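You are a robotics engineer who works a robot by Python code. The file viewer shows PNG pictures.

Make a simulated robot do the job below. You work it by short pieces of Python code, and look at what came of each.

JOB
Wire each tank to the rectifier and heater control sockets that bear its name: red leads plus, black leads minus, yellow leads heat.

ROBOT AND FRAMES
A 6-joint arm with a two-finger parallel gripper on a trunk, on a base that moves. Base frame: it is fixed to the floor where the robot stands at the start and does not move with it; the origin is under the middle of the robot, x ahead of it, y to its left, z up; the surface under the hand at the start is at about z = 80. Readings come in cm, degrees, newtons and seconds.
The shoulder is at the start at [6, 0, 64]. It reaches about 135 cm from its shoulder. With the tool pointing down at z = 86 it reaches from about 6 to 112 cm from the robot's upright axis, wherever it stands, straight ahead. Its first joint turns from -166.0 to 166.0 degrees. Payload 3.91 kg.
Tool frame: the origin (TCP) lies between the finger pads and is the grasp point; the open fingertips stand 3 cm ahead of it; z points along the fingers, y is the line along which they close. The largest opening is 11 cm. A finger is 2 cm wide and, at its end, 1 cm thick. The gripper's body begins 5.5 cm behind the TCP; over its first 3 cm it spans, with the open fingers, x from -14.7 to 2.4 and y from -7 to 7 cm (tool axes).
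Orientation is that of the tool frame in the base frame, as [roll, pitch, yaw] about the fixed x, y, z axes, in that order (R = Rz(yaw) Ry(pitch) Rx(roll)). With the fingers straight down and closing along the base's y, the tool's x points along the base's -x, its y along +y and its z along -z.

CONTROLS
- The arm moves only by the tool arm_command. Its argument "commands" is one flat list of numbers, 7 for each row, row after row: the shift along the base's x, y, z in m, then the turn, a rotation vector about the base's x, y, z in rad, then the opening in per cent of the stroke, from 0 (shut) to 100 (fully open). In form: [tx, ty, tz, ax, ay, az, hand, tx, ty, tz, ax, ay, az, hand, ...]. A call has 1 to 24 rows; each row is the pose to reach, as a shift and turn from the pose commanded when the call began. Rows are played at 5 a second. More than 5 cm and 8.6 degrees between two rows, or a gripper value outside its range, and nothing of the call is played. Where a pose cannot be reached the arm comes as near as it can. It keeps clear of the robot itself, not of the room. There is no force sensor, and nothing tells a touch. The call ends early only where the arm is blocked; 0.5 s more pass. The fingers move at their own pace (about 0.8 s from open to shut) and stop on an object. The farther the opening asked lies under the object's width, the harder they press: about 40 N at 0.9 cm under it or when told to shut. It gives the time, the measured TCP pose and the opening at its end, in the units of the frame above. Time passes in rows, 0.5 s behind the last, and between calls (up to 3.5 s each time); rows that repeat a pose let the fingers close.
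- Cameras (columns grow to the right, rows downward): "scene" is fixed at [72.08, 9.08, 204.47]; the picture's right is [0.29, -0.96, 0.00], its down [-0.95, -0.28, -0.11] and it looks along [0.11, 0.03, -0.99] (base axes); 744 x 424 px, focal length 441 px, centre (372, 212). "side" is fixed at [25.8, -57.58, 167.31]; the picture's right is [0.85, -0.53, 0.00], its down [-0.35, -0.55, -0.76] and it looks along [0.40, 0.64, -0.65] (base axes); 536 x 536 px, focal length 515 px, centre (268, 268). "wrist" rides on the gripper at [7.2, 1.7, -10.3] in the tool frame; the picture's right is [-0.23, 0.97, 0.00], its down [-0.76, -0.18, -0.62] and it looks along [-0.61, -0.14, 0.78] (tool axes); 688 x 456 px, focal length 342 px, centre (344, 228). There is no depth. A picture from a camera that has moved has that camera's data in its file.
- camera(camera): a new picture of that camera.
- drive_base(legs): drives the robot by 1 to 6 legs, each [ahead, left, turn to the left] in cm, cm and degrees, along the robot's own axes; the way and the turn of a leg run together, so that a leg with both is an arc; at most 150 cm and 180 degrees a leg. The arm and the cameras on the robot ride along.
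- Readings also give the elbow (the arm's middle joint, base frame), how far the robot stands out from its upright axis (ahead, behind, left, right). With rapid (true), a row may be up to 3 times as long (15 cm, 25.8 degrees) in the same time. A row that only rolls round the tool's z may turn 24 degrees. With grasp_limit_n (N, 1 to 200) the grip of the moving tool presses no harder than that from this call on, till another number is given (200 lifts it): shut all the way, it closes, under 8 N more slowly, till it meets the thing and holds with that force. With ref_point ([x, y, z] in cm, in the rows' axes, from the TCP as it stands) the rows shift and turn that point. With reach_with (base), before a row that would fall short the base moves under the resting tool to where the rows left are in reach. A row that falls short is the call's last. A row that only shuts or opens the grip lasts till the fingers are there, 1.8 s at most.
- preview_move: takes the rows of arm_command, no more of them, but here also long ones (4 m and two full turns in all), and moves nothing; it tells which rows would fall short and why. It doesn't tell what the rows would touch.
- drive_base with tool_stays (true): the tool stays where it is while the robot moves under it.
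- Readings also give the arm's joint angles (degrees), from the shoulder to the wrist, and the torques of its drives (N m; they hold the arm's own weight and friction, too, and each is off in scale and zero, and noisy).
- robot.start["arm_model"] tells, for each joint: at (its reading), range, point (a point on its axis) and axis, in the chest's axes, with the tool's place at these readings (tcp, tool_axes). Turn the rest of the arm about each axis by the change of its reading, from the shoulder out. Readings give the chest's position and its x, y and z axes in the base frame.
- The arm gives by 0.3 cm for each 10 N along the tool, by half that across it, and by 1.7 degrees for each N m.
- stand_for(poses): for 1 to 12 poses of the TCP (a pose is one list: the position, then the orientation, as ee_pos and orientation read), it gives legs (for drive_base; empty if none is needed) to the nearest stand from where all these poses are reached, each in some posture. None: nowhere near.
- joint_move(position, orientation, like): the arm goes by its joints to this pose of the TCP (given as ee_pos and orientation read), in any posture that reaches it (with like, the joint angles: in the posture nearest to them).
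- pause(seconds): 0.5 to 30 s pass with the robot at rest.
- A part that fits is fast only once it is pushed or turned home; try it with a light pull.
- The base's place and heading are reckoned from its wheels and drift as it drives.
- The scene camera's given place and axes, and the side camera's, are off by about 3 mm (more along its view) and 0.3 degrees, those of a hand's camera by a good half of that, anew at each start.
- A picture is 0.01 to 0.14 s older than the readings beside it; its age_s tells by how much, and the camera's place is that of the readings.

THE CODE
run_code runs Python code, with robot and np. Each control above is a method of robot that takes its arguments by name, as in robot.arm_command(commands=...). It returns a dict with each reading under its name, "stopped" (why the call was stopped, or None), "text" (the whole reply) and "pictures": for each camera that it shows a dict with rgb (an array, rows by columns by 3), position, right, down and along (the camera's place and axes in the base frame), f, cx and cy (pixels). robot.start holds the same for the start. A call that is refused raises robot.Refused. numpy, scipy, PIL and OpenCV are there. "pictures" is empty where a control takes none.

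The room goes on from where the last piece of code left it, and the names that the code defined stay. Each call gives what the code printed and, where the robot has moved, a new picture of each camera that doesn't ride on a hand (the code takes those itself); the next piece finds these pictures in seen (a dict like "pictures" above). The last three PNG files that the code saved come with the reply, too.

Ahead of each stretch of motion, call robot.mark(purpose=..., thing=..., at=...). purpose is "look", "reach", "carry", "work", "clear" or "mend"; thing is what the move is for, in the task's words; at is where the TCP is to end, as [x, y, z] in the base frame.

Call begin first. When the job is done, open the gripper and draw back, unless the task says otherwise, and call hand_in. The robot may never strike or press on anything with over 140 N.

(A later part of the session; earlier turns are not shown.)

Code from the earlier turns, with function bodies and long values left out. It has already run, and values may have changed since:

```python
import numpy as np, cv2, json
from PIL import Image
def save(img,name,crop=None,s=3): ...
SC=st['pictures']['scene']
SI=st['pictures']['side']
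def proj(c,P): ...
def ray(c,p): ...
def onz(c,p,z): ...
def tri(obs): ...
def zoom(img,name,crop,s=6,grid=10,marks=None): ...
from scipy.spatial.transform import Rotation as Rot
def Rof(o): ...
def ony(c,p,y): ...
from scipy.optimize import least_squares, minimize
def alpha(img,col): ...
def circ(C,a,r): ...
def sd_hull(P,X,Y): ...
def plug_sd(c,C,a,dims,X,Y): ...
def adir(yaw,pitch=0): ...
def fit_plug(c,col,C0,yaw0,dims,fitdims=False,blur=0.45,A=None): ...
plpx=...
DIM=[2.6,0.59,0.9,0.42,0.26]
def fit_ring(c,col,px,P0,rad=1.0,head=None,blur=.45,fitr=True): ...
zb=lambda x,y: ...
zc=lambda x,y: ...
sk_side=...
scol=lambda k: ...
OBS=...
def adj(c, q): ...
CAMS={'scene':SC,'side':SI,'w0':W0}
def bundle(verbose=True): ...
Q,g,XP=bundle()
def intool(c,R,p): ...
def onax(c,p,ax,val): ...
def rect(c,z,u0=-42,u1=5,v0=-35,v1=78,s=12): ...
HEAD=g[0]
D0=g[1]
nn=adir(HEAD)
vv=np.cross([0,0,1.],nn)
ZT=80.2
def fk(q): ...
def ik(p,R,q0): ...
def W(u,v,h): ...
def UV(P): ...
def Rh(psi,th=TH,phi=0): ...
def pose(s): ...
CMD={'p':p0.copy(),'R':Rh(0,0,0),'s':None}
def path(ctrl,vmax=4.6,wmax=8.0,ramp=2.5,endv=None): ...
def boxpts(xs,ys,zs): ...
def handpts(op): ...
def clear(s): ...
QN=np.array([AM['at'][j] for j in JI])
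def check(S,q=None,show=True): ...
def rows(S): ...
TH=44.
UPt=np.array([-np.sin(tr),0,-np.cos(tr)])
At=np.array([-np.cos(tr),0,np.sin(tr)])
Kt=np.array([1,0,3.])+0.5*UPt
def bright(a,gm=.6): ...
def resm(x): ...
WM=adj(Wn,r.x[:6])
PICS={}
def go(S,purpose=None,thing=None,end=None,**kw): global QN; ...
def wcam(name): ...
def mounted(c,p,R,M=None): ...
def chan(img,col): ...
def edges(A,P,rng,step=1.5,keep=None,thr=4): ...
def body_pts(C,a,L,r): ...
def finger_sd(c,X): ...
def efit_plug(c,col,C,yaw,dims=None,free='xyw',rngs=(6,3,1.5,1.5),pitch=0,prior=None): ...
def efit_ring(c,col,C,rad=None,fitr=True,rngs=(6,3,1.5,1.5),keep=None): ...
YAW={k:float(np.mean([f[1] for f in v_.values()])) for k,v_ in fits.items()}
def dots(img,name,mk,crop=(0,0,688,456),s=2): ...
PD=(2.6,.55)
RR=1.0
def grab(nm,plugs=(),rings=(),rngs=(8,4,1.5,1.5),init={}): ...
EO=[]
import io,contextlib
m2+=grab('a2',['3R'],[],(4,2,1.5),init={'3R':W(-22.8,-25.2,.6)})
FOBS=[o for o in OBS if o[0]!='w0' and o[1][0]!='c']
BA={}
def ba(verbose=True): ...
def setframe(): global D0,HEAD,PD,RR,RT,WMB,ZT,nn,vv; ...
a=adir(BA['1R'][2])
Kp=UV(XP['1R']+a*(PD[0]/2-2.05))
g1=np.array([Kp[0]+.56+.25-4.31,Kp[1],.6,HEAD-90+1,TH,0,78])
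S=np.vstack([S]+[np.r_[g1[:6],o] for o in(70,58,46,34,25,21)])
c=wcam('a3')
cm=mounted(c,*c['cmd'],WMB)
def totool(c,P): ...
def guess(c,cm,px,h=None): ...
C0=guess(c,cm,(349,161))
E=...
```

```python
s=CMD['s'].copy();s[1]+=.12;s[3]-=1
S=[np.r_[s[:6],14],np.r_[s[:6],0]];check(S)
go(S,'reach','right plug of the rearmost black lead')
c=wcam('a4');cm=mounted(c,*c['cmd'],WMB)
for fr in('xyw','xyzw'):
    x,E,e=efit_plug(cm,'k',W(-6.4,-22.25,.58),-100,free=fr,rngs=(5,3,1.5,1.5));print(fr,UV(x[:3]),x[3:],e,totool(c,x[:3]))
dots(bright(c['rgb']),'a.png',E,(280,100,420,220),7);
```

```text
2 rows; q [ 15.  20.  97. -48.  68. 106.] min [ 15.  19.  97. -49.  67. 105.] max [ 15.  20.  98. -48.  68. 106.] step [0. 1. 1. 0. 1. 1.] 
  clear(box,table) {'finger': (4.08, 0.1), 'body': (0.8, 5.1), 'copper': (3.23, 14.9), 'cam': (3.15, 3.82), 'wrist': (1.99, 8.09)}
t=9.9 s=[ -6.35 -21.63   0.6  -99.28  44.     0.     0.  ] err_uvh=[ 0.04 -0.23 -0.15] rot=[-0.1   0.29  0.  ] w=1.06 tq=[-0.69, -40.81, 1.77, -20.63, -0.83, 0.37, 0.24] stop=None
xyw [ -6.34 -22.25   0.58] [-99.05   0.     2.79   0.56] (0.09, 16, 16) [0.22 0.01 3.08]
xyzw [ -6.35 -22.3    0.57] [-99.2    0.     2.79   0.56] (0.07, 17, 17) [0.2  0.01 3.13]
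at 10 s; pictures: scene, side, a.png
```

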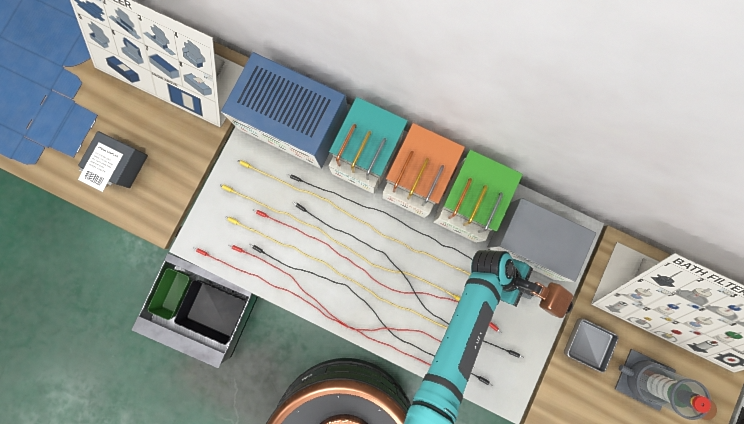

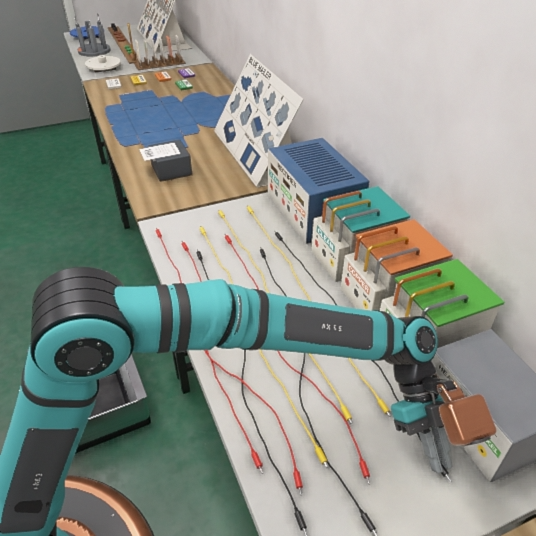

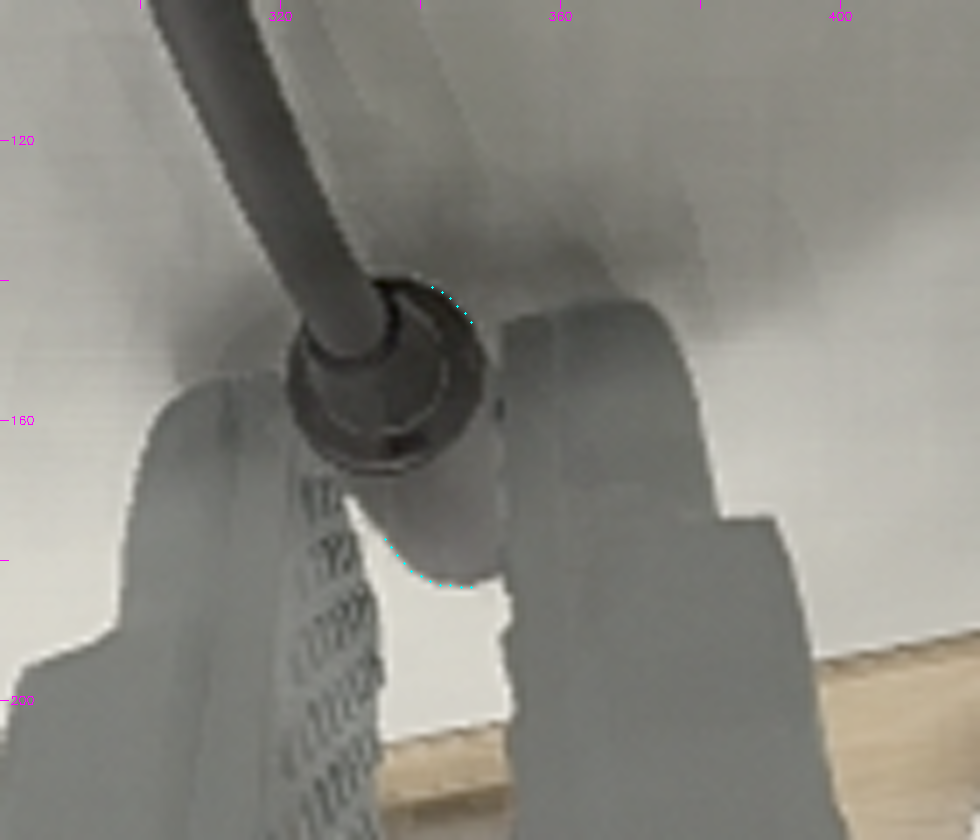

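```python
def SK(k): return UV(XP[k])
print(SK('T_CO-'))
s0=CMD['s'].copy()
S=path([s0,s0+[-.8,1,7,3,0,0,0],[-11,-4,18,-50,TH,0,0],[-11,14,16,HEAD,TH,0,0],[-9,18.2,9.6,HEAD,TH,0,0]]);check(S)
go(S,'carry','black lead to COPPER tank minus',end=[-2,19.25,4.6,HEAD,TH,0,0])
c=wcam('b1');cm=mounted(c,*c['cmd'],WMB)
zoom(c['rgb'],'a.png',(0,0,688,456),2,grid=20,marks=[proj(cm,XP[k]) for k in sk_side if k[0]=='T'])
```

```text
[ 0.   19.25  4.62]
15 rows; q [ -8.   2. 110. -26.  27.  36.] min [ -8.  -2.  97. -48.  27.  33.] max [ 15.  19. 110. -24.  68. 106.] step [2. 4. 2. 5. 4. 8.] 
  clear(box,table) {'finger': (5.0, 1.24), 'body': (0.98, 6.24), 'copper': (4.12, 16.04), 'cam': (3.45, 4.96), 'wrist': (2.6, 9.23)}
t=13.9 s=[-9.   18.2   9.6  -9.28 44.    0.    0.  ] err_uvh=[-0.12 -0.12  0.05] rot=[ 0.07 -0.3   0.05] w=1.06 tq=[0.58, -25.87, 2.1, -21.67, -0.09, -0.92, 0.15] stop=None
at 14 s; pictures: scene, side, a.png
```

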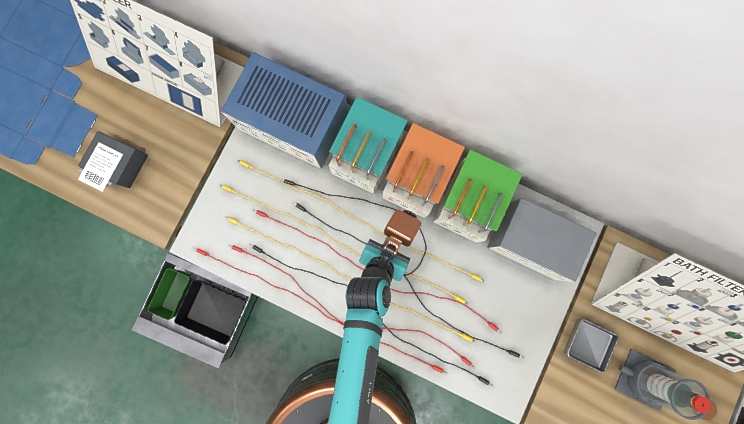

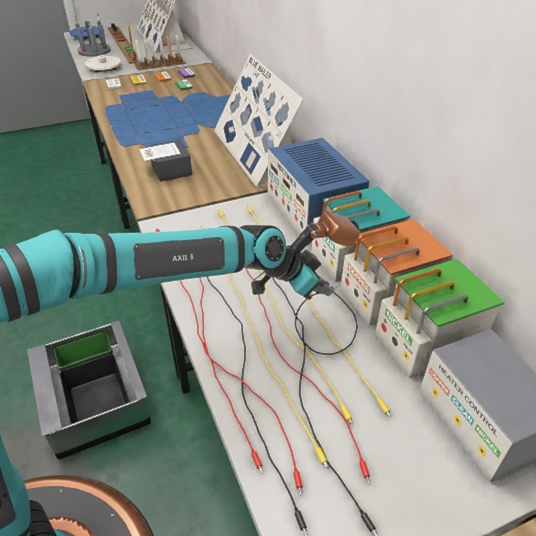

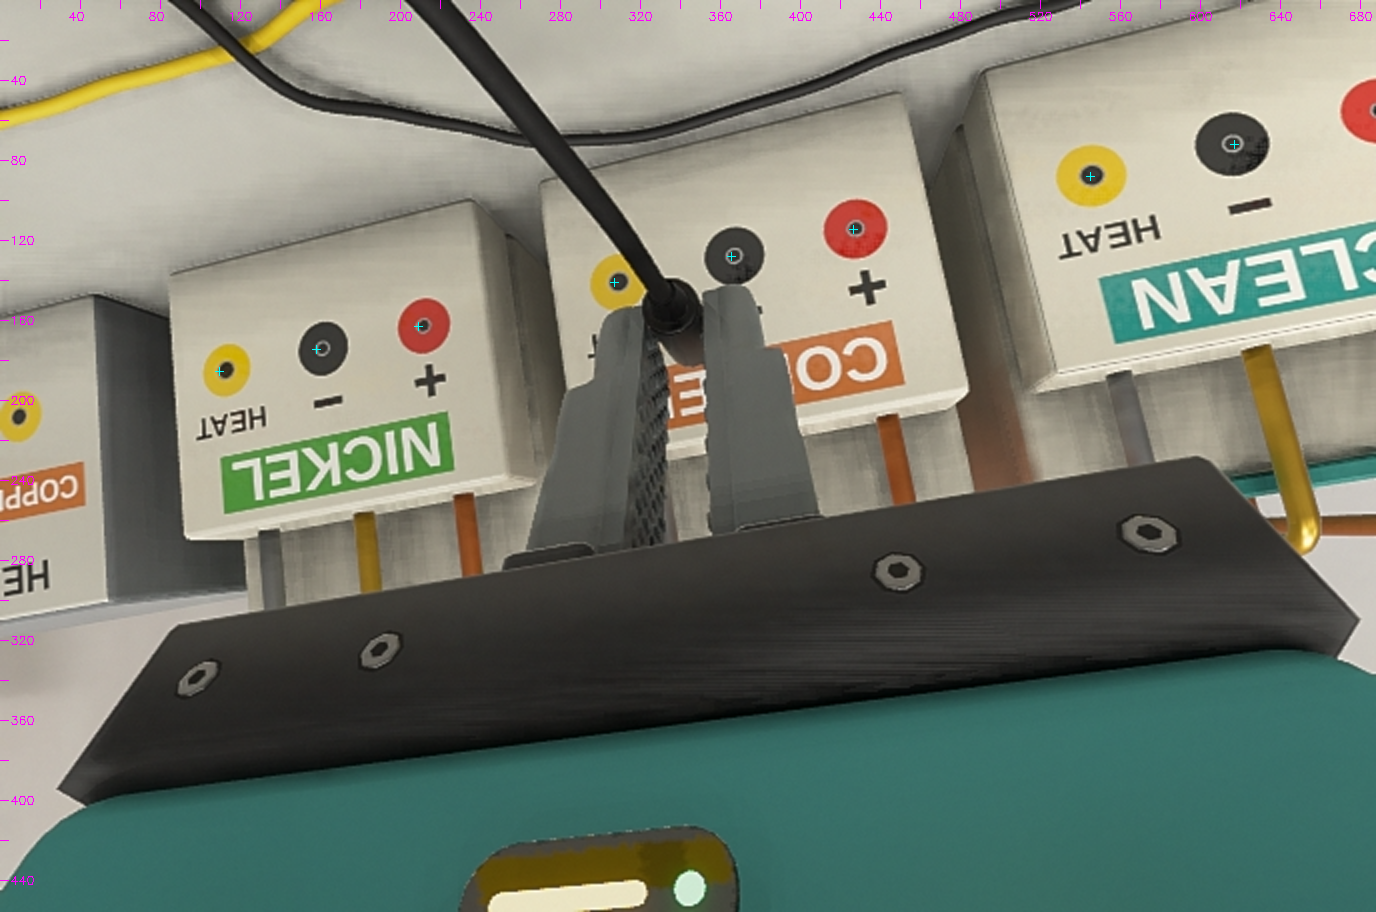

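```python
mk=grab('b1',[],['T_NIh','T_NI-','T_NI+','T_CO-','T_CO+','T_CLh','T_CL-','T_CL+','H_COh'],(4,2,1.5))
camof=ba();setframe()
for k in sk_side: print(k,SK(k),end='; ')
print()
a1=zoom(bright(PICS['a4']['rgb']),None,(300,120,380,200),8);a2=zoom(bright(PICS['b1']['rgb']),None,(300,120,380,200),8)
Image.fromarray(np.hstack([a1,a2])).save('a.png')
dots(PICS['b1']['rgb'],'b.png',mk,(0,20,688,240));
zoom(seen['scene']['rgb'],'c.png',(220,140,480,320),5);
```

```text
b1 T_NIh [ 0.   -0.62  4.72] 1.022 (0.05, 52, 52)
b1 T_NI- [-0.    3.55  4.71] 1.037 (0.1, 54, 54)
b1 T_NI+ [0.   7.69 4.7 ] 1.032 (0.07, 56, 56)
b1 T_CO- [ 0.   19.36  4.69] 1.035 (0.07, 51, 51)
b1 T_CO+ [-0.   23.5   4.69] 1.034 (0.06, 64, 64)
b1 T_CLh [-0.   31.01  4.68] 1.035 (0.04, 69, 69)
b1 T_CL- [-0.   35.17  4.67] 1.036 (0.12, 72, 72)
b1 T_CL+ [ 0.   39.31  4.67] 1.037 (0.04, 32, 32)
b1 H_COh [  0.   -10.19   4.72] 1.028 (0.03, 37, 37)
rms 0.31450453785737137
g [-9.314, 87.393, 84.549, 79.929, 1.042, 0.562, 2.782] [0.08 0.05 0.08 0.08 0.   0.   0.06]
tool [0.08 0.05 0.06]
mount [ 0.02  0.   -0.02  0.05  0.02  0.  ]
scene [-0.09 -0.23 -0.34  0.14  0.02  0.14]
side [-0.04  0.28  0.22 -0.1   0.06 -0.1 ]
Pa1 [0.02 0.06 0.02 0.04 0.   0.12]
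Pa2 [ 0.04 -0.03 -0.01  0.   -0.01 -0.02]
Pb1 [-0.1  -0.05  0.02 -0.    0.   -0.13]
Pw0 [ 0.01  0.01 -0.03 -0.02 -0.02  0.01]
R_CL+ [ 0.   69.35  4.62]; R_CL- [-0.   65.69  4.62]; R_NI+ [ 0.   60.6   4.62]; R_NI- [-0.   57.02  4.62]; R_CO+ [-0.   51.98  4.62]; R_CO- [-0.   48.48  4.62]; T_CL+ [ 0.   39.43  4.62]; T_CL- [-0.   35.26  4.62]; T_CLh [-0.   31.08  4.62]; T_CO+ [ 0.   23.51  4.62]; T_CO- [ 0.   19.33  4.62]; T_COh [-0.   15.11  4.62]; T_NI+ [0.   7.53 4.62]; T_NI- [0.   3.33 4.62]; T_NIh [ 0.   -0.9   4.62]; H_COh [  0.   -10.62   4.62]; H_CLh [ -0.01 -17.21   4.62]; H_NIh [  0.   -23.8    4.62];
at 14 s; pictures: a.png, b.png, c.png
```

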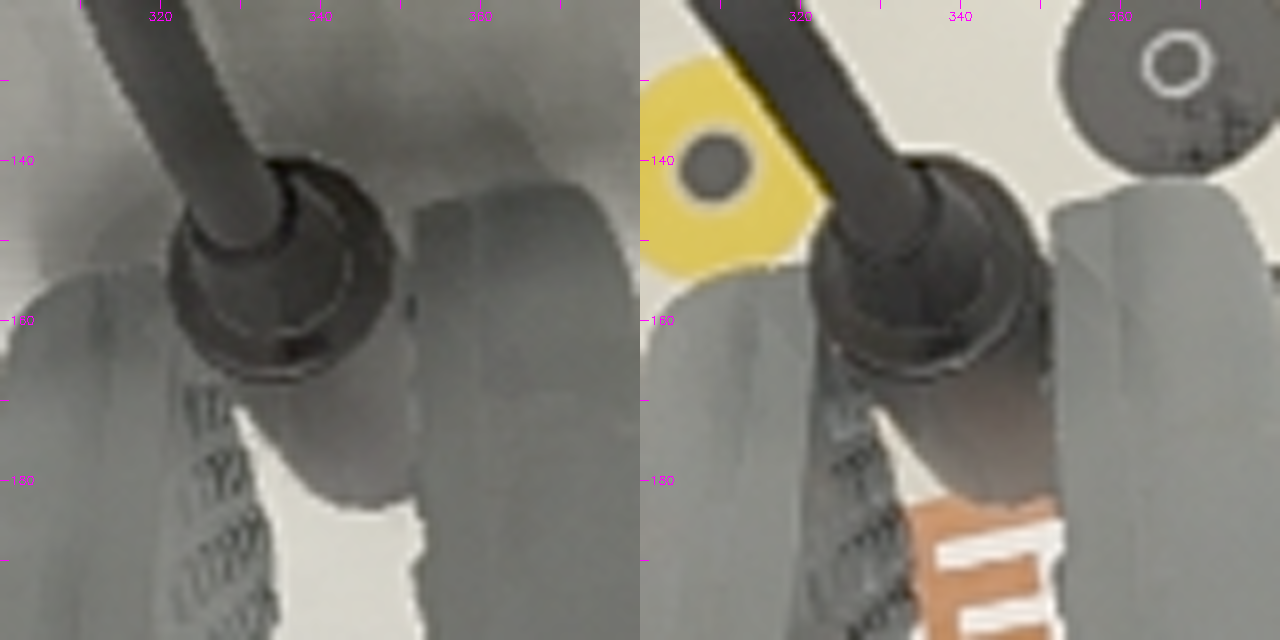

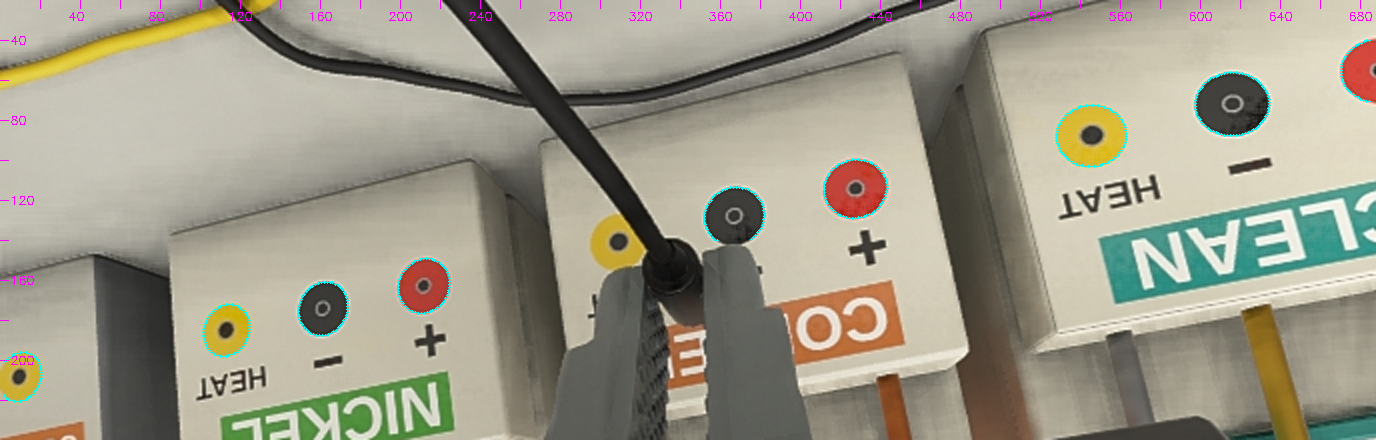

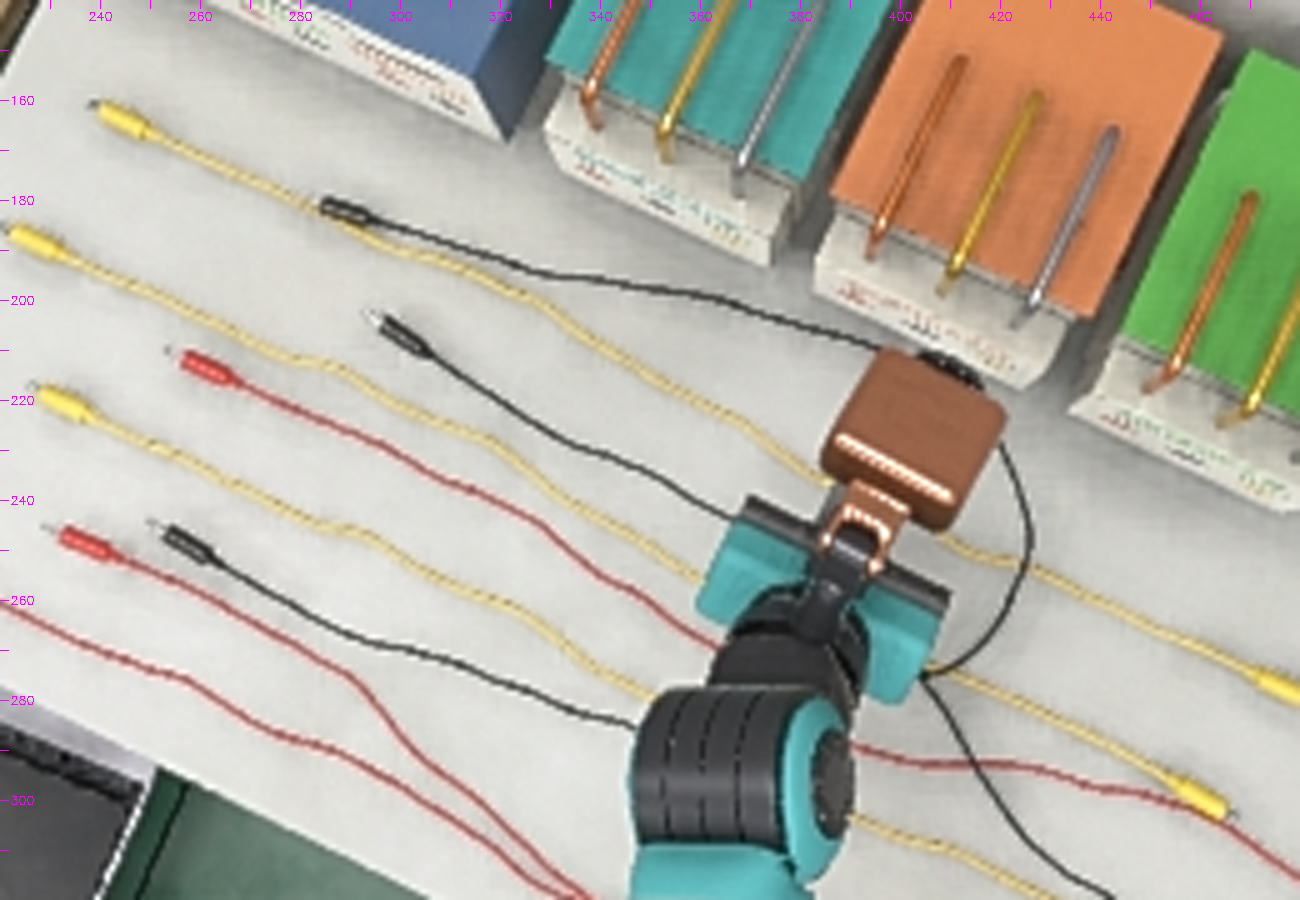

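```python
t=SK('T_CO-');s0=CMD['s'].copy()
S=path([s0,[-7,t[1],5.2,HEAD,TH,0,0],[-4.7,t[1],t[2],HEAD,TH,0,0]],vmax=2.5);check(S)
go(S)
c=wcam('b2');cm=mounted(c,*c['cmd'],WMB)
zoom(c['rgb'],'a.png',(0,0,688,456),2,grid=20,marks=[proj(cm,XP[k]) for k in sk_side if k[0]=='T'])
zoom(seen['side']['rgb'],'b.png',(270,230,420,380),6);
```

```text
5 rows; q [ -7.   8. 109. -30.  23.  40.] min [ -8.   2. 109. -30.  23.  36.] max [ -7.   8. 110. -26.  27.  40.] step [0. 2. 1. 2. 1. 2.] 
  clear(box,table) {'finger': (3.26, 4.12), 'body': (8.21, 9.12), 'copper': (3.03, 18.92), 'cam': (17.55, 7.84), 'wrist': (12.03, 12.11)}
t=15.6 s=[-4.7  19.33  4.62 -9.31 44.    0.    0.  ] err_uvh=[-0.06 -0.13  0.18] rot=[-0.   -0.1  -0.09] w=1.06 tq=[-0.99, -30.96, 1.27, -21.49, -0.29, -0.95, 0.18] stop=None
at 16 s; pictures: scene, side, a.png, b.png
```

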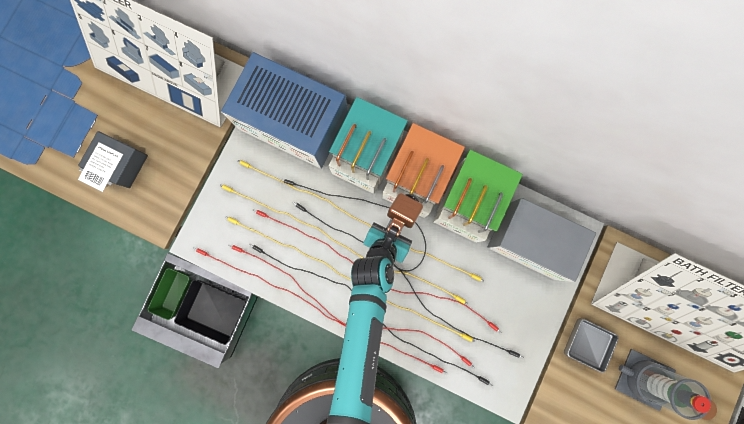

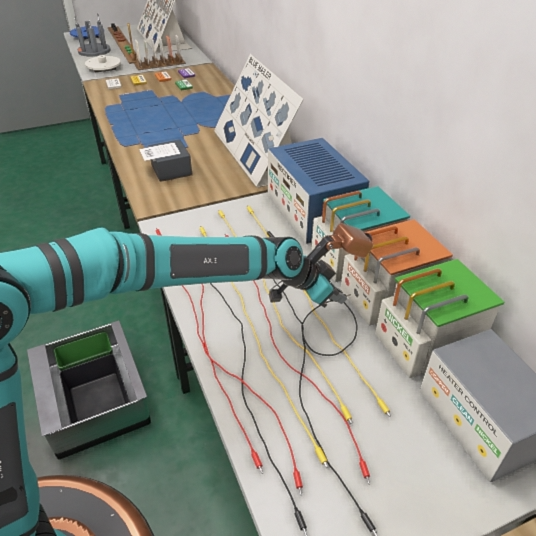

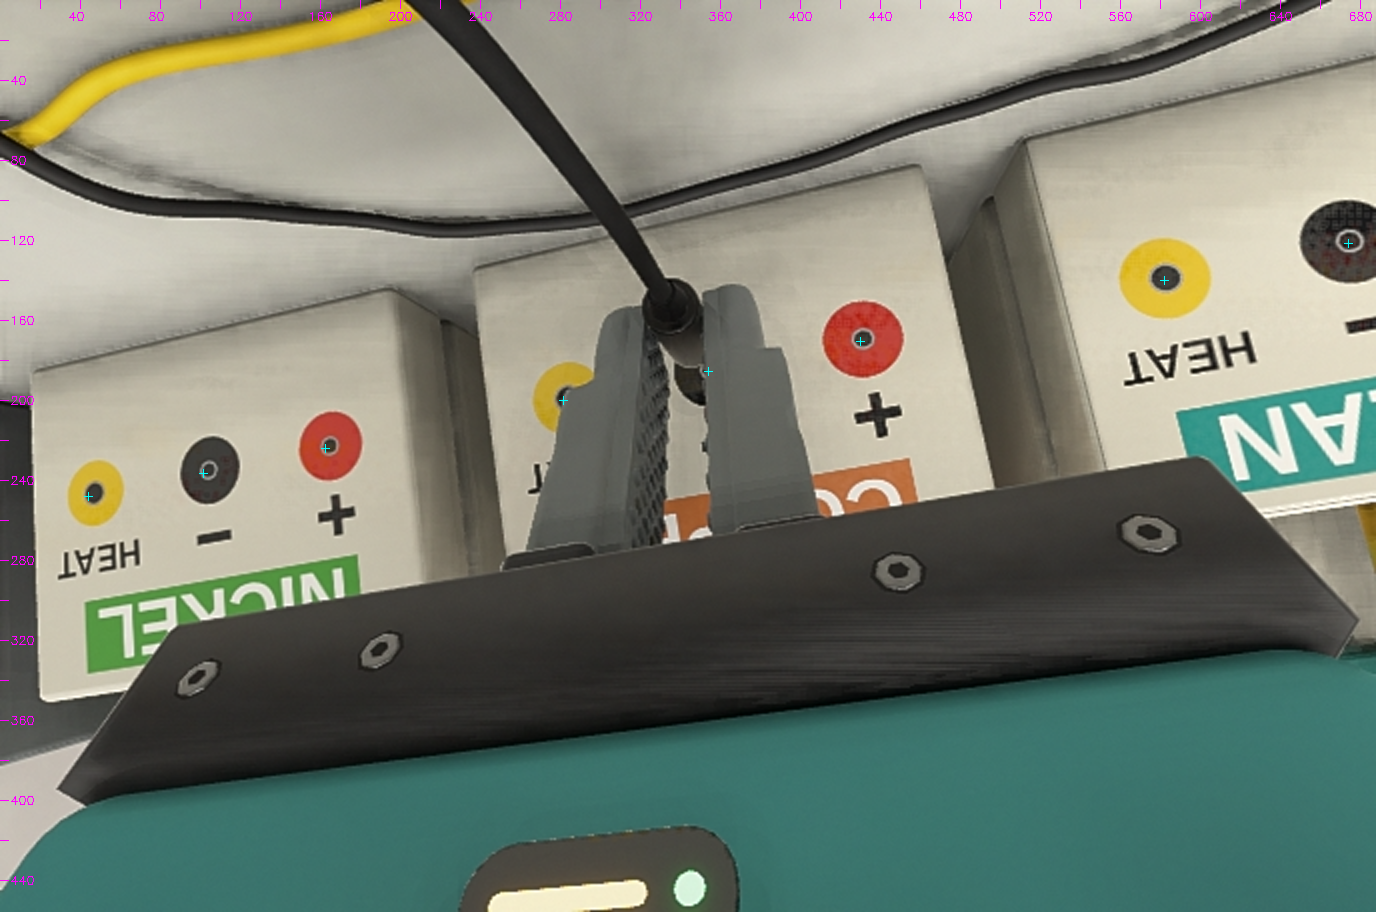

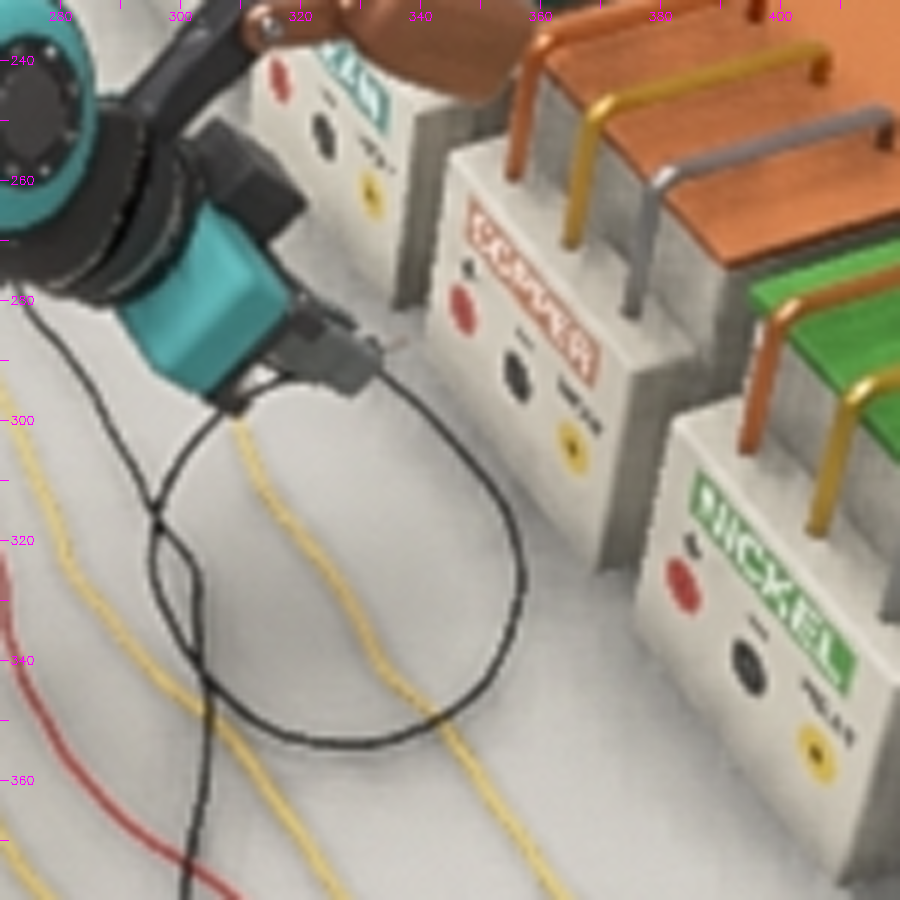

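```python
mk=grab('b2',[],['T_NIh','T_NI-','T_NI+','T_CO+','T_COh','T_CLh','T_CL-'],(4,2,1.5))
camof=ba();setframe()
def handpose(nm):
    p,R=PICS[nm]['cmd'];d=BA['P'+nm]
    return p+d[:3],Rot.from_rotvec(np.radians(d[3:])).as_matrix()@R@Rot.from_rotvec(np.radians(BA['tool'])).as_matrix()
p,R=handpose('b2');print('K',UV(p+R@Kt),'tip',UV(p+R@(Kt+At*3.7)),'socket',SK('T_CO-'),'cmd',CMD['s'])
# plug in hand: rear circle and front arc in the tool frame
def inhand(c,col,init=(.63,0,0,0,0),show=None,L=None):
    M=adj(WM,BA['mount']);M['w']=c['w'];A=chan(c['rgb'],col);L=L or PD[0];r=PD[1];Yt=np.array([0,1.,0])
    def geo(q):
        C=Kt+At*q[0]+Yt*q[1]+UPt*q[2];a=At+Yt*np.radians(q[3])+UPt*np.radians(q[4]);return C,a/np.linalg.norm(a)
    x=np.array(init,float)
    for rg in(3,2,1.5,1.5):
        C,a=geo(x)
        rel=proj(M,np.vstack([circ(C-a*L/2,a,.35),circ(C-a*(L/2+.9),a,.3),circ(C-a*(L/2+3),a,.4)]))
        E=edges(A,proj(M,body_pts(C,a,L,r)),rg,step=1,keep=lambda X:(sd_hull(rel,X[:,0],X[:,1])>1.5)&((finger_sd(c,X)>1.5)|((col!='k')&(X[:,1]<160))))
        def res(q):
            C,a=geo(q);return np.r_[sd_hull(proj(M,body_pts(C,a,L,r)),E[:,0],E[:,1])/.25/2,(q[0]-init[0])/.12,q[1]/.03,(q[2]-init[2])/.06,q[3]/1.,q[4]/1.5]
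        o=least_squares(res,x,loss='soft_l1');x=o.x
    C,a=geo(x);tip=C+a*(L/2+1.5)-Kt
    print('in hand',x,'tip(a,y,up)',np.array([tip@At,tip[1],tip@UPt]),'n',len(E),'rms',np.sqrt(np.mean(o.fun[:-5]**2))*.5)
    if show:
        im=dots(bright(c['rgb'],.7),None,E,(295,115,385,205),7)
        h=cv2.convexHull(((proj(M,body_pts(C,a,L,r))-[295,115])*7).astype('i4'));cv2.polylines(im,[h],True,(255,0,255),1)
        Image.fromarray(im).save(show)
    return x,np.array([tip@At,tip[1],tip@UPt])
inhand(PICS['a4'],'k');inhand(PICS['b1'],'k');inhand(PICS['b2'],'k',show='a.png');
```

```text
b2 T_NIh [ 0.   -0.57  4.6 ] 1.033 (0.06, 64, 64)
b2 T_NI- [0.   3.59 4.6 ] 1.04 (0.11, 66, 66)
b2 T_NI+ [0.   7.73 4.6 ] 1.037 (0.05, 69, 69)
b2 T_CO+ [ 0.   23.56  4.61] 1.037 (0.08, 82, 82)
b2 T_COh [-0.   15.25  4.6 ] 1.034 (0.07, 35, 35)
b2 T_CLh [-0.   31.09  4.61] 1.039 (0.07, 90, 90)
b2 T_CL- [-0.   35.26  4.61] 1.044 (0.1, 64, 64)
rms 0.3040115023227087
g [-9.32, 87.444, 84.519, 79.899, 1.046, 0.563, 2.776] [0.07 0.05 0.07 0.08 0.   0.   0.06]
tool [0.08 0.04 0.07]
mount [ 0.02  0.   -0.04  0.05  0.02  0.  ]
scene [-0.09 -0.25 -0.44  0.15  0.01  0.15]
side [-0.04  0.26  0.15 -0.1   0.06 -0.09]
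Pa1 [ 0.03  0.07  0.02  0.06 -0.01  0.15]
Pa2 [ 0.07 -0.02 -0.03  0.   -0.02 -0.  ]
Pb1 [-0.05 -0.03  0.    0.01  0.02 -0.11]
Pb2 [-0.08 -0.04  0.04 -0.04 -0.02 -0.08]
Pw0 [ 0.02  0.04 -0.02  0.   -0.03  0.02]
K [-4.83 19.28  4.68] tip [-1.13 19.26  4.68] socket [ 0.   19.37  4.62] cmd [-4.75 19.34  4.65 -9.31 44.    0.    0.  ]
in hand [ 0.63  0.01 -0.01  0.13  0.01] tip(a,y,up) [ 3.52  0.02 -0.01] n 29 rms 0.09877247320593824
in hand [ 0.6   0.01 -0.03 -0.57 -0.42] tip(a,y,up) [ 3.49 -0.02 -0.05] n 28 rms 0.13726377088791555
in hand [ 0.58  0.01 -0.04 -0.68 -1.26] tip(a,y,up) [ 3.47 -0.03 -0.1 ] n 27 rms 0.3024410350129642
at 16 s; pictures: a.png
```

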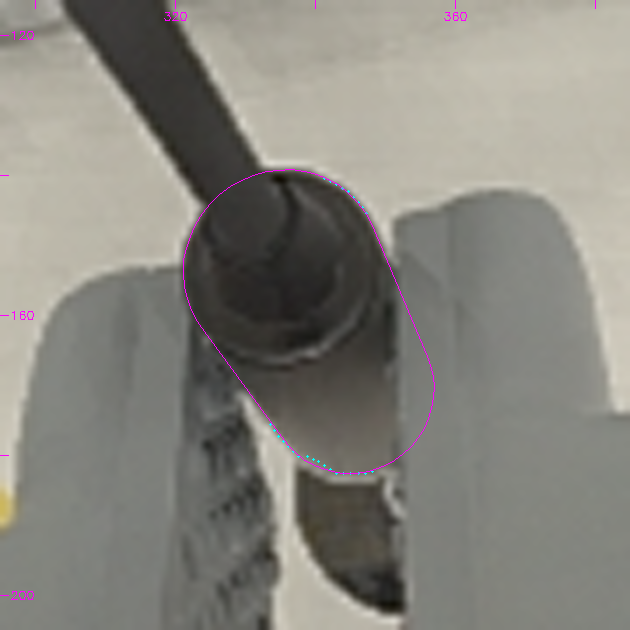

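```python
t=SK('T_CO-')
b=np.array([0,t[1]+.09,t[2]+0.0,HEAD,TH,0,0])
def atu(b,u,op=None):
    s=b.copy();s[0]=u
    if op is not None: s[6]=op
    return s
def jac(q):
    p,R,_=fk(q);K=p+R@Kt;J=[]
    for i in range(6):
        d=np.zeros(6);d[i]=.01;p2,R2,_=fk(q+d);J.append((p2+R2@Kt-K)/100/np.radians(.01))
    return np.array(J)@np.stack([nn,vv,[0,0,1.]],1)
print(jac(QN))
go([atu(b,u) for u in(-4.3,-3.85,-3.45,-3.15)],'work','black plug into COPPER tank minus',end=atu(b,-1.8))
c=wcam('b3')
def rel(c,keys,show=False):
    # hand shift (u,v,h) against the commanded pose, from the socket rings in a picture
    cm=mounted(c,*c['cmd'],WMB);Es=[]
    for k in keys:
        o=efit_ring(cm,scol(k),XP[k],rngs=(8,4,1.5))
        if o is not None and o[3][1]>25 and abs(o[1]-RR)<.05 and o[3][0]<.25: Es.append((k,o[2][::3]))
    p,R=c['cmd'];K=p+R@Kt;B=np.stack([nn,vv,[0,0,1.]],1)
    def res(d):
        dR=Rot.from_rotvec(B@np.radians(d[3:])).as_matrix();c2=mounted(c,K+B@d[:3]+dR@(p-K),dR@R,WMB)
        return np.concatenate([sd_hull(proj(c2,circ(XP[k],nn,RR)),E[:,0],E[:,1])/.3 for k,E in Es]+[d[:3]/.3,d[3:]/.3])
    o=least_squares(res,np.zeros(6)+1e-3,loss='soft_l1');print('rel',o.x,[k for k,_ in Es],'K',c['s'][:3]+o.x[:3]);return o.x
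def near(k,n=7): return sorted([j for j in sk_side if j!=k and j not in DONE],key=lambda j:abs(SK(j)[1]-SK(k)[1]))[:n]
DONE=[]
rel(PICS['b2'],near('T_CO-'));rel(c,near('T_CO-'));inhand(c,'k',show='a.png')
zoom(seen['side']['rgb'],'b.png',(310,260,380,330),10);
```

```text
[[ 0.18 -0.76  0.  ]
 [ 0.2   0.06 -0.78]
 [-0.36 -0.11 -0.66]
 [-0.04  0.08 -0.04]
 [-0.13 -0.15 -0.12]
 [-0.    0.01 -0.  ]]
t=16.9 s=[-3.15 19.46  4.62 -9.32 44.    0.    0.  ] err_uvh=[ 0.02 -0.09  0.03] rot=[-0.14  0.1  -0.12] w=1.06 tq=[-0.14, -31.61, 1.03, -21.56, -0.24, -1.0, 0.25] stop=None
rel [-0.07 -0.06  0.03 -0.03 -0.07 -0.08] ['T_CO+', 'T_COh', 'T_CLh', 'T_NI+', 'T_CL-', 'T_NI-'] K [-4.77 19.27  4.65]
rel [-0.07 -0.06 -0.   -0.07 -0.12 -0.09] ['T_CO+', 'T_COh', 'T_CLh', 'T_NI+', 'T_CL-', 'T_NI-'] K [-3.22 19.39  4.62]
in hand [ 0.65  0.04 -0.05  0.74 -0.78] tip(a,y,up) [ 3.54  0.08 -0.09] n 30 rms 0.11386635511023568
at 17 s; pictures: scene, side, a.png, b.png
```

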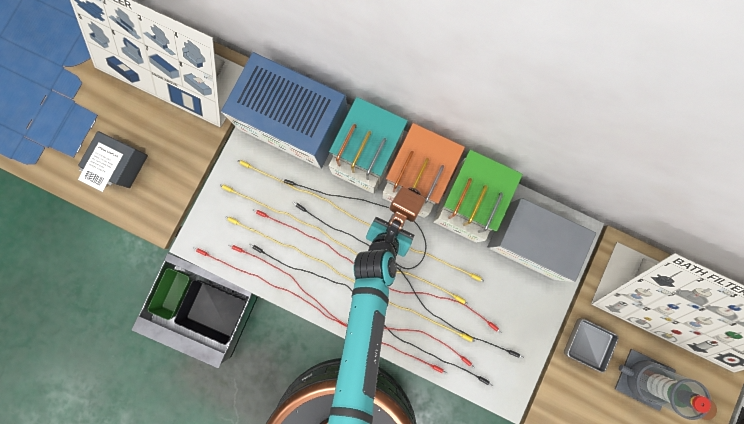

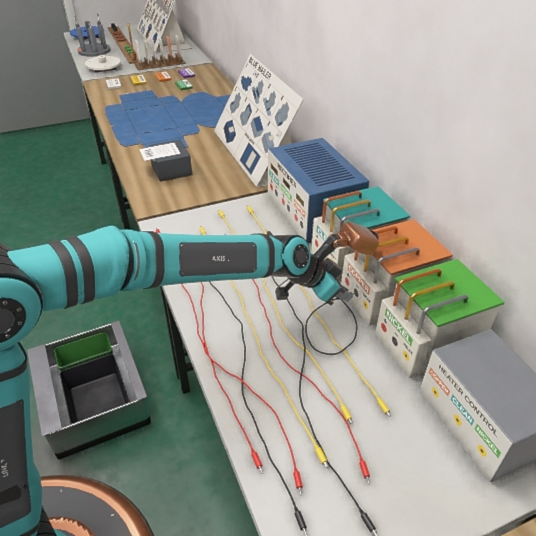

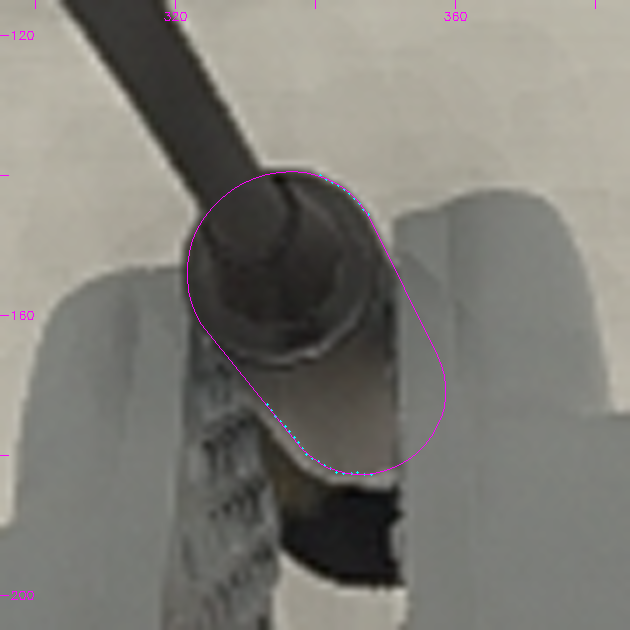

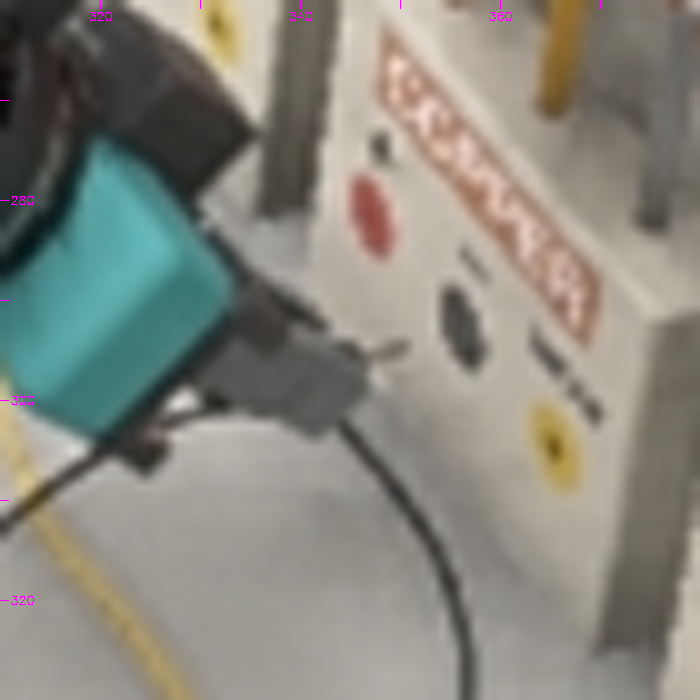

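```python
b[1]-=.02
go([atu(b,u) for u in(-2.8,-2.45,-2.15,-1.9,-1.72)])
c=wcam('b4');rel(c,near('T_CO-'));inhand(c,'k',show='a.png')
def side(k,name='b.png',r=35,s=10):
    p=robot.camera(camera='side')['pictures']['side'];x,y=proj(SI,XP[k]).astype(int)
    return zoom(p['rgb'],name,(x-r-10,y-r,x+r-10,y+r),s)
side('T_CO-');
```

```text
t=18.5 s=[-1.72 19.44  4.62 -9.32 44.    0.    0.  ] err_uvh=[-0.34 -0.1   0.23] rot=[-0.07  0.5   0.15] w=1.06 tq=[1.94, -31.54, 1.4, -24.25, -0.47, -1.98, 0.17] stop=None
rel [-0.33 -0.07  0.04 -0.06 -0.03 -0.06] ['T_CO+', 'T_COh', 'T_CLh', 'T_NI+', 'T_NI-'] K [-2.05 19.36  4.66]
in hand [ 0.65  0.04 -0.05  0.63 -0.82] tip(a,y,up) [ 3.54  0.07 -0.09] n 29 rms 0.13993596496915472
at 19 s; pictures: scene, side, a.png, b.png
```

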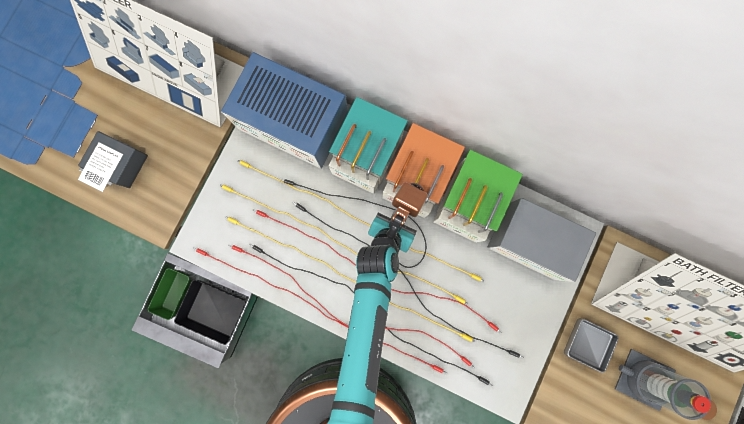

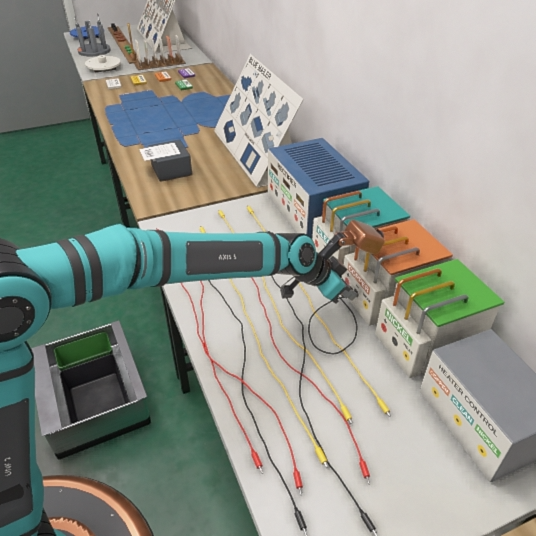

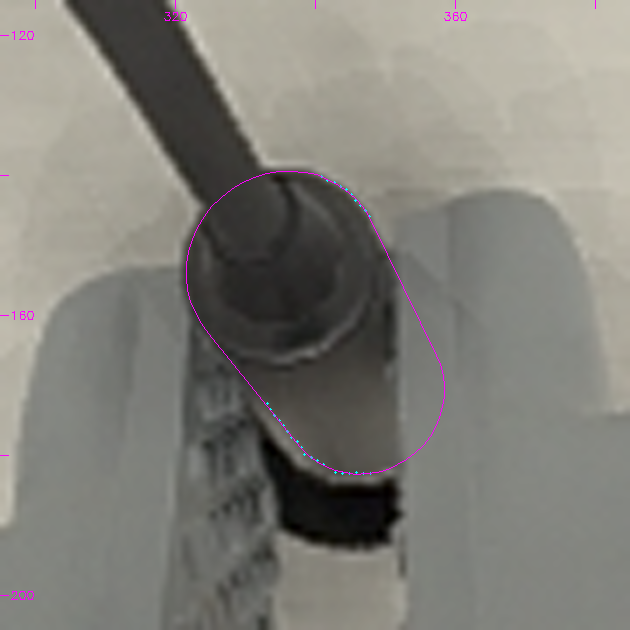

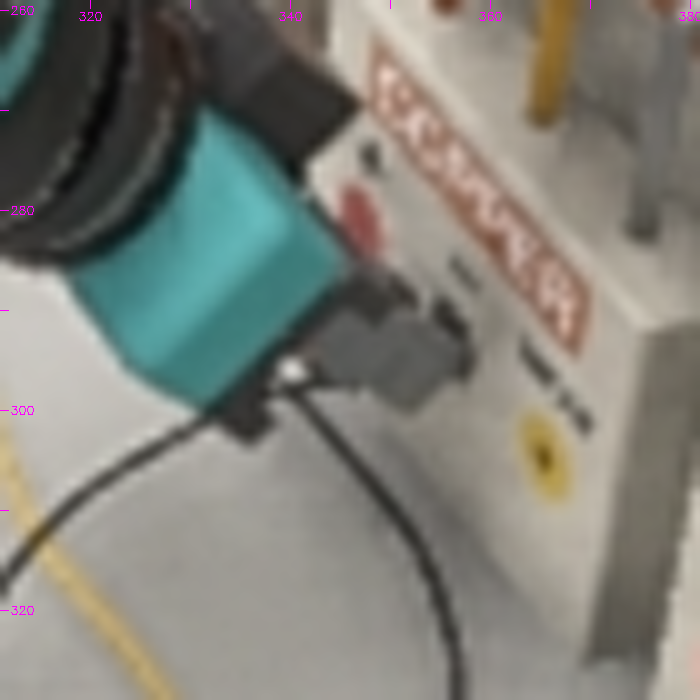

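```python
go([atu(b,u) for u in(-2.0,-2.2)],'work','light pull on black plug in COPPER tank minus')
c=wcam('b5');rel(c,near('T_CO-'));inhand(c,'k')
Image.fromarray(np.hstack([zoom(bright(PICS[n_]['rgb']),None,(305,130,375,205),8) for n_ in('b4','b5')])).save('a.png')
```

```text
t=19.2 s=[-2.2  19.44  4.62 -9.32 44.    0.    0.  ] err_uvh=[ 0.13 -0.12  0.19] rot=[ 0.   -0.2   0.02] w=1.06 tq=[-0.87, -34.25, 1.45, -19.55, 0.33, 0.03, -0.02] stop=None
rel [ 0.16 -0.08  0.03 -0.   -0.3  -0.01] ['T_CO+', 'T_COh', 'T_CLh', 'T_NI+', 'T_NI-'] K [-2.04 19.36  4.64]
in hand [ 0.66  0.04 -0.05  0.56 -0.82] tip(a,y,up) [ 3.55  0.07 -0.09] n 30 rms 0.12277221292627281
at 19 s; pictures: scene, side, a.png
```

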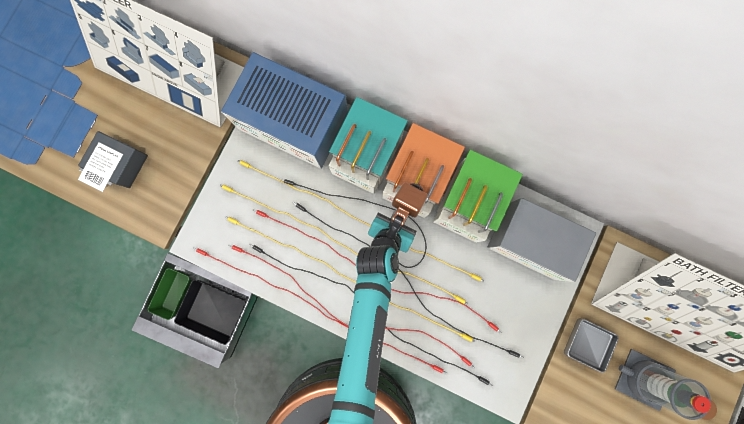

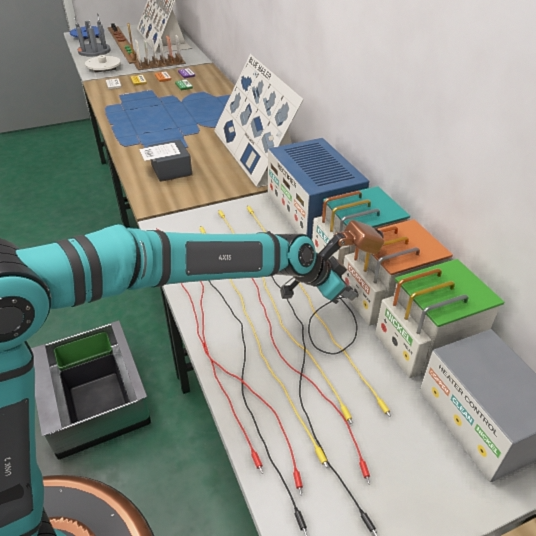

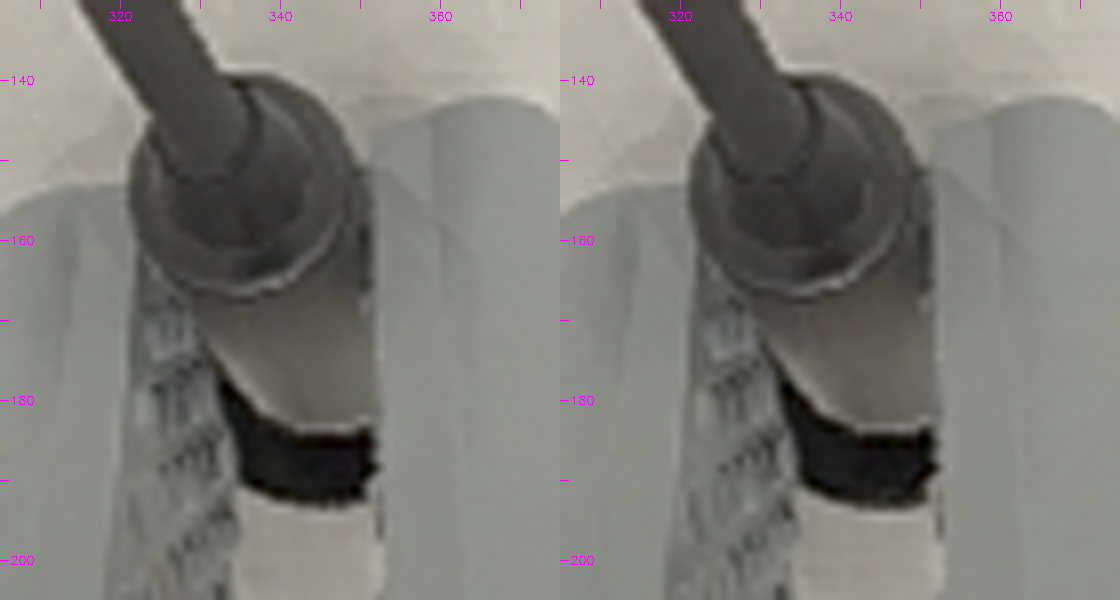

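```python
go([atu(b,u) for u in(-1.8,-1.45)],'work','press black plug home in COPPER tank minus')
c=wcam('b6');rel(c,near('T_CO-'));inhand(c,'k')
Image.fromarray(np.hstack([zoom(bright(PICS[n_]['rgb']),None,(305,130,375,205),8) for n_ in('b4','b6')])).save('a.png')
def locate(k,px=None,yaw=None,cam=None):
    c=dict(adj(SC,BA['scene']));c['rgb']=robot.camera(camera='scene')['pictures']['scene']['rgb']
    C0=XP[k] if px is None else onz(c,px,ZT+PD[1])
    C,yw,_,e=fit_plug(c,plpx[k][0],C0,BA[k][2] if yaw is None else yaw,DIM)
    print(k,'was',UV(XP[k]),round(BA[k][2],1),'now',UV(C),round(yw,1),round(e,2));return C,yw
locate('2L');locate('1L',(289,182),92);
```

```text
t=20.0 s=[-1.45 19.44  4.62 -9.32 44.    0.    0.  ] err_uvh=[-0.52 -0.19  0.13] rot=[-0.07  0.4  -0.05] w=1.06 tq=[1.52, -29.99, 1.08, -26.71, -0.52, -2.94, 0.14] stop=None
rel [-0.54 -0.07  0.05 -0.13  0.03 -0.15] ['T_CO+', 'T_COh', 'T_CLh', 'T_NI+'] K [-1.99 19.37  4.66]
in hand [ 0.66  0.03 -0.06  0.56 -0.79] tip(a,y,up) [ 3.55  0.06 -0.1 ] n 27 rms 0.11064960132527302
2L was [-8.33 65.89  0.56] 80.3 now [-8.35 65.88  0.56] 80.5 0.06
1L was [-5.68 50.86  0.56] 83.0 now [-7.57 52.07  0.56] 88.4 0.2
at 20 s; pictures: scene, side, a.png
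```

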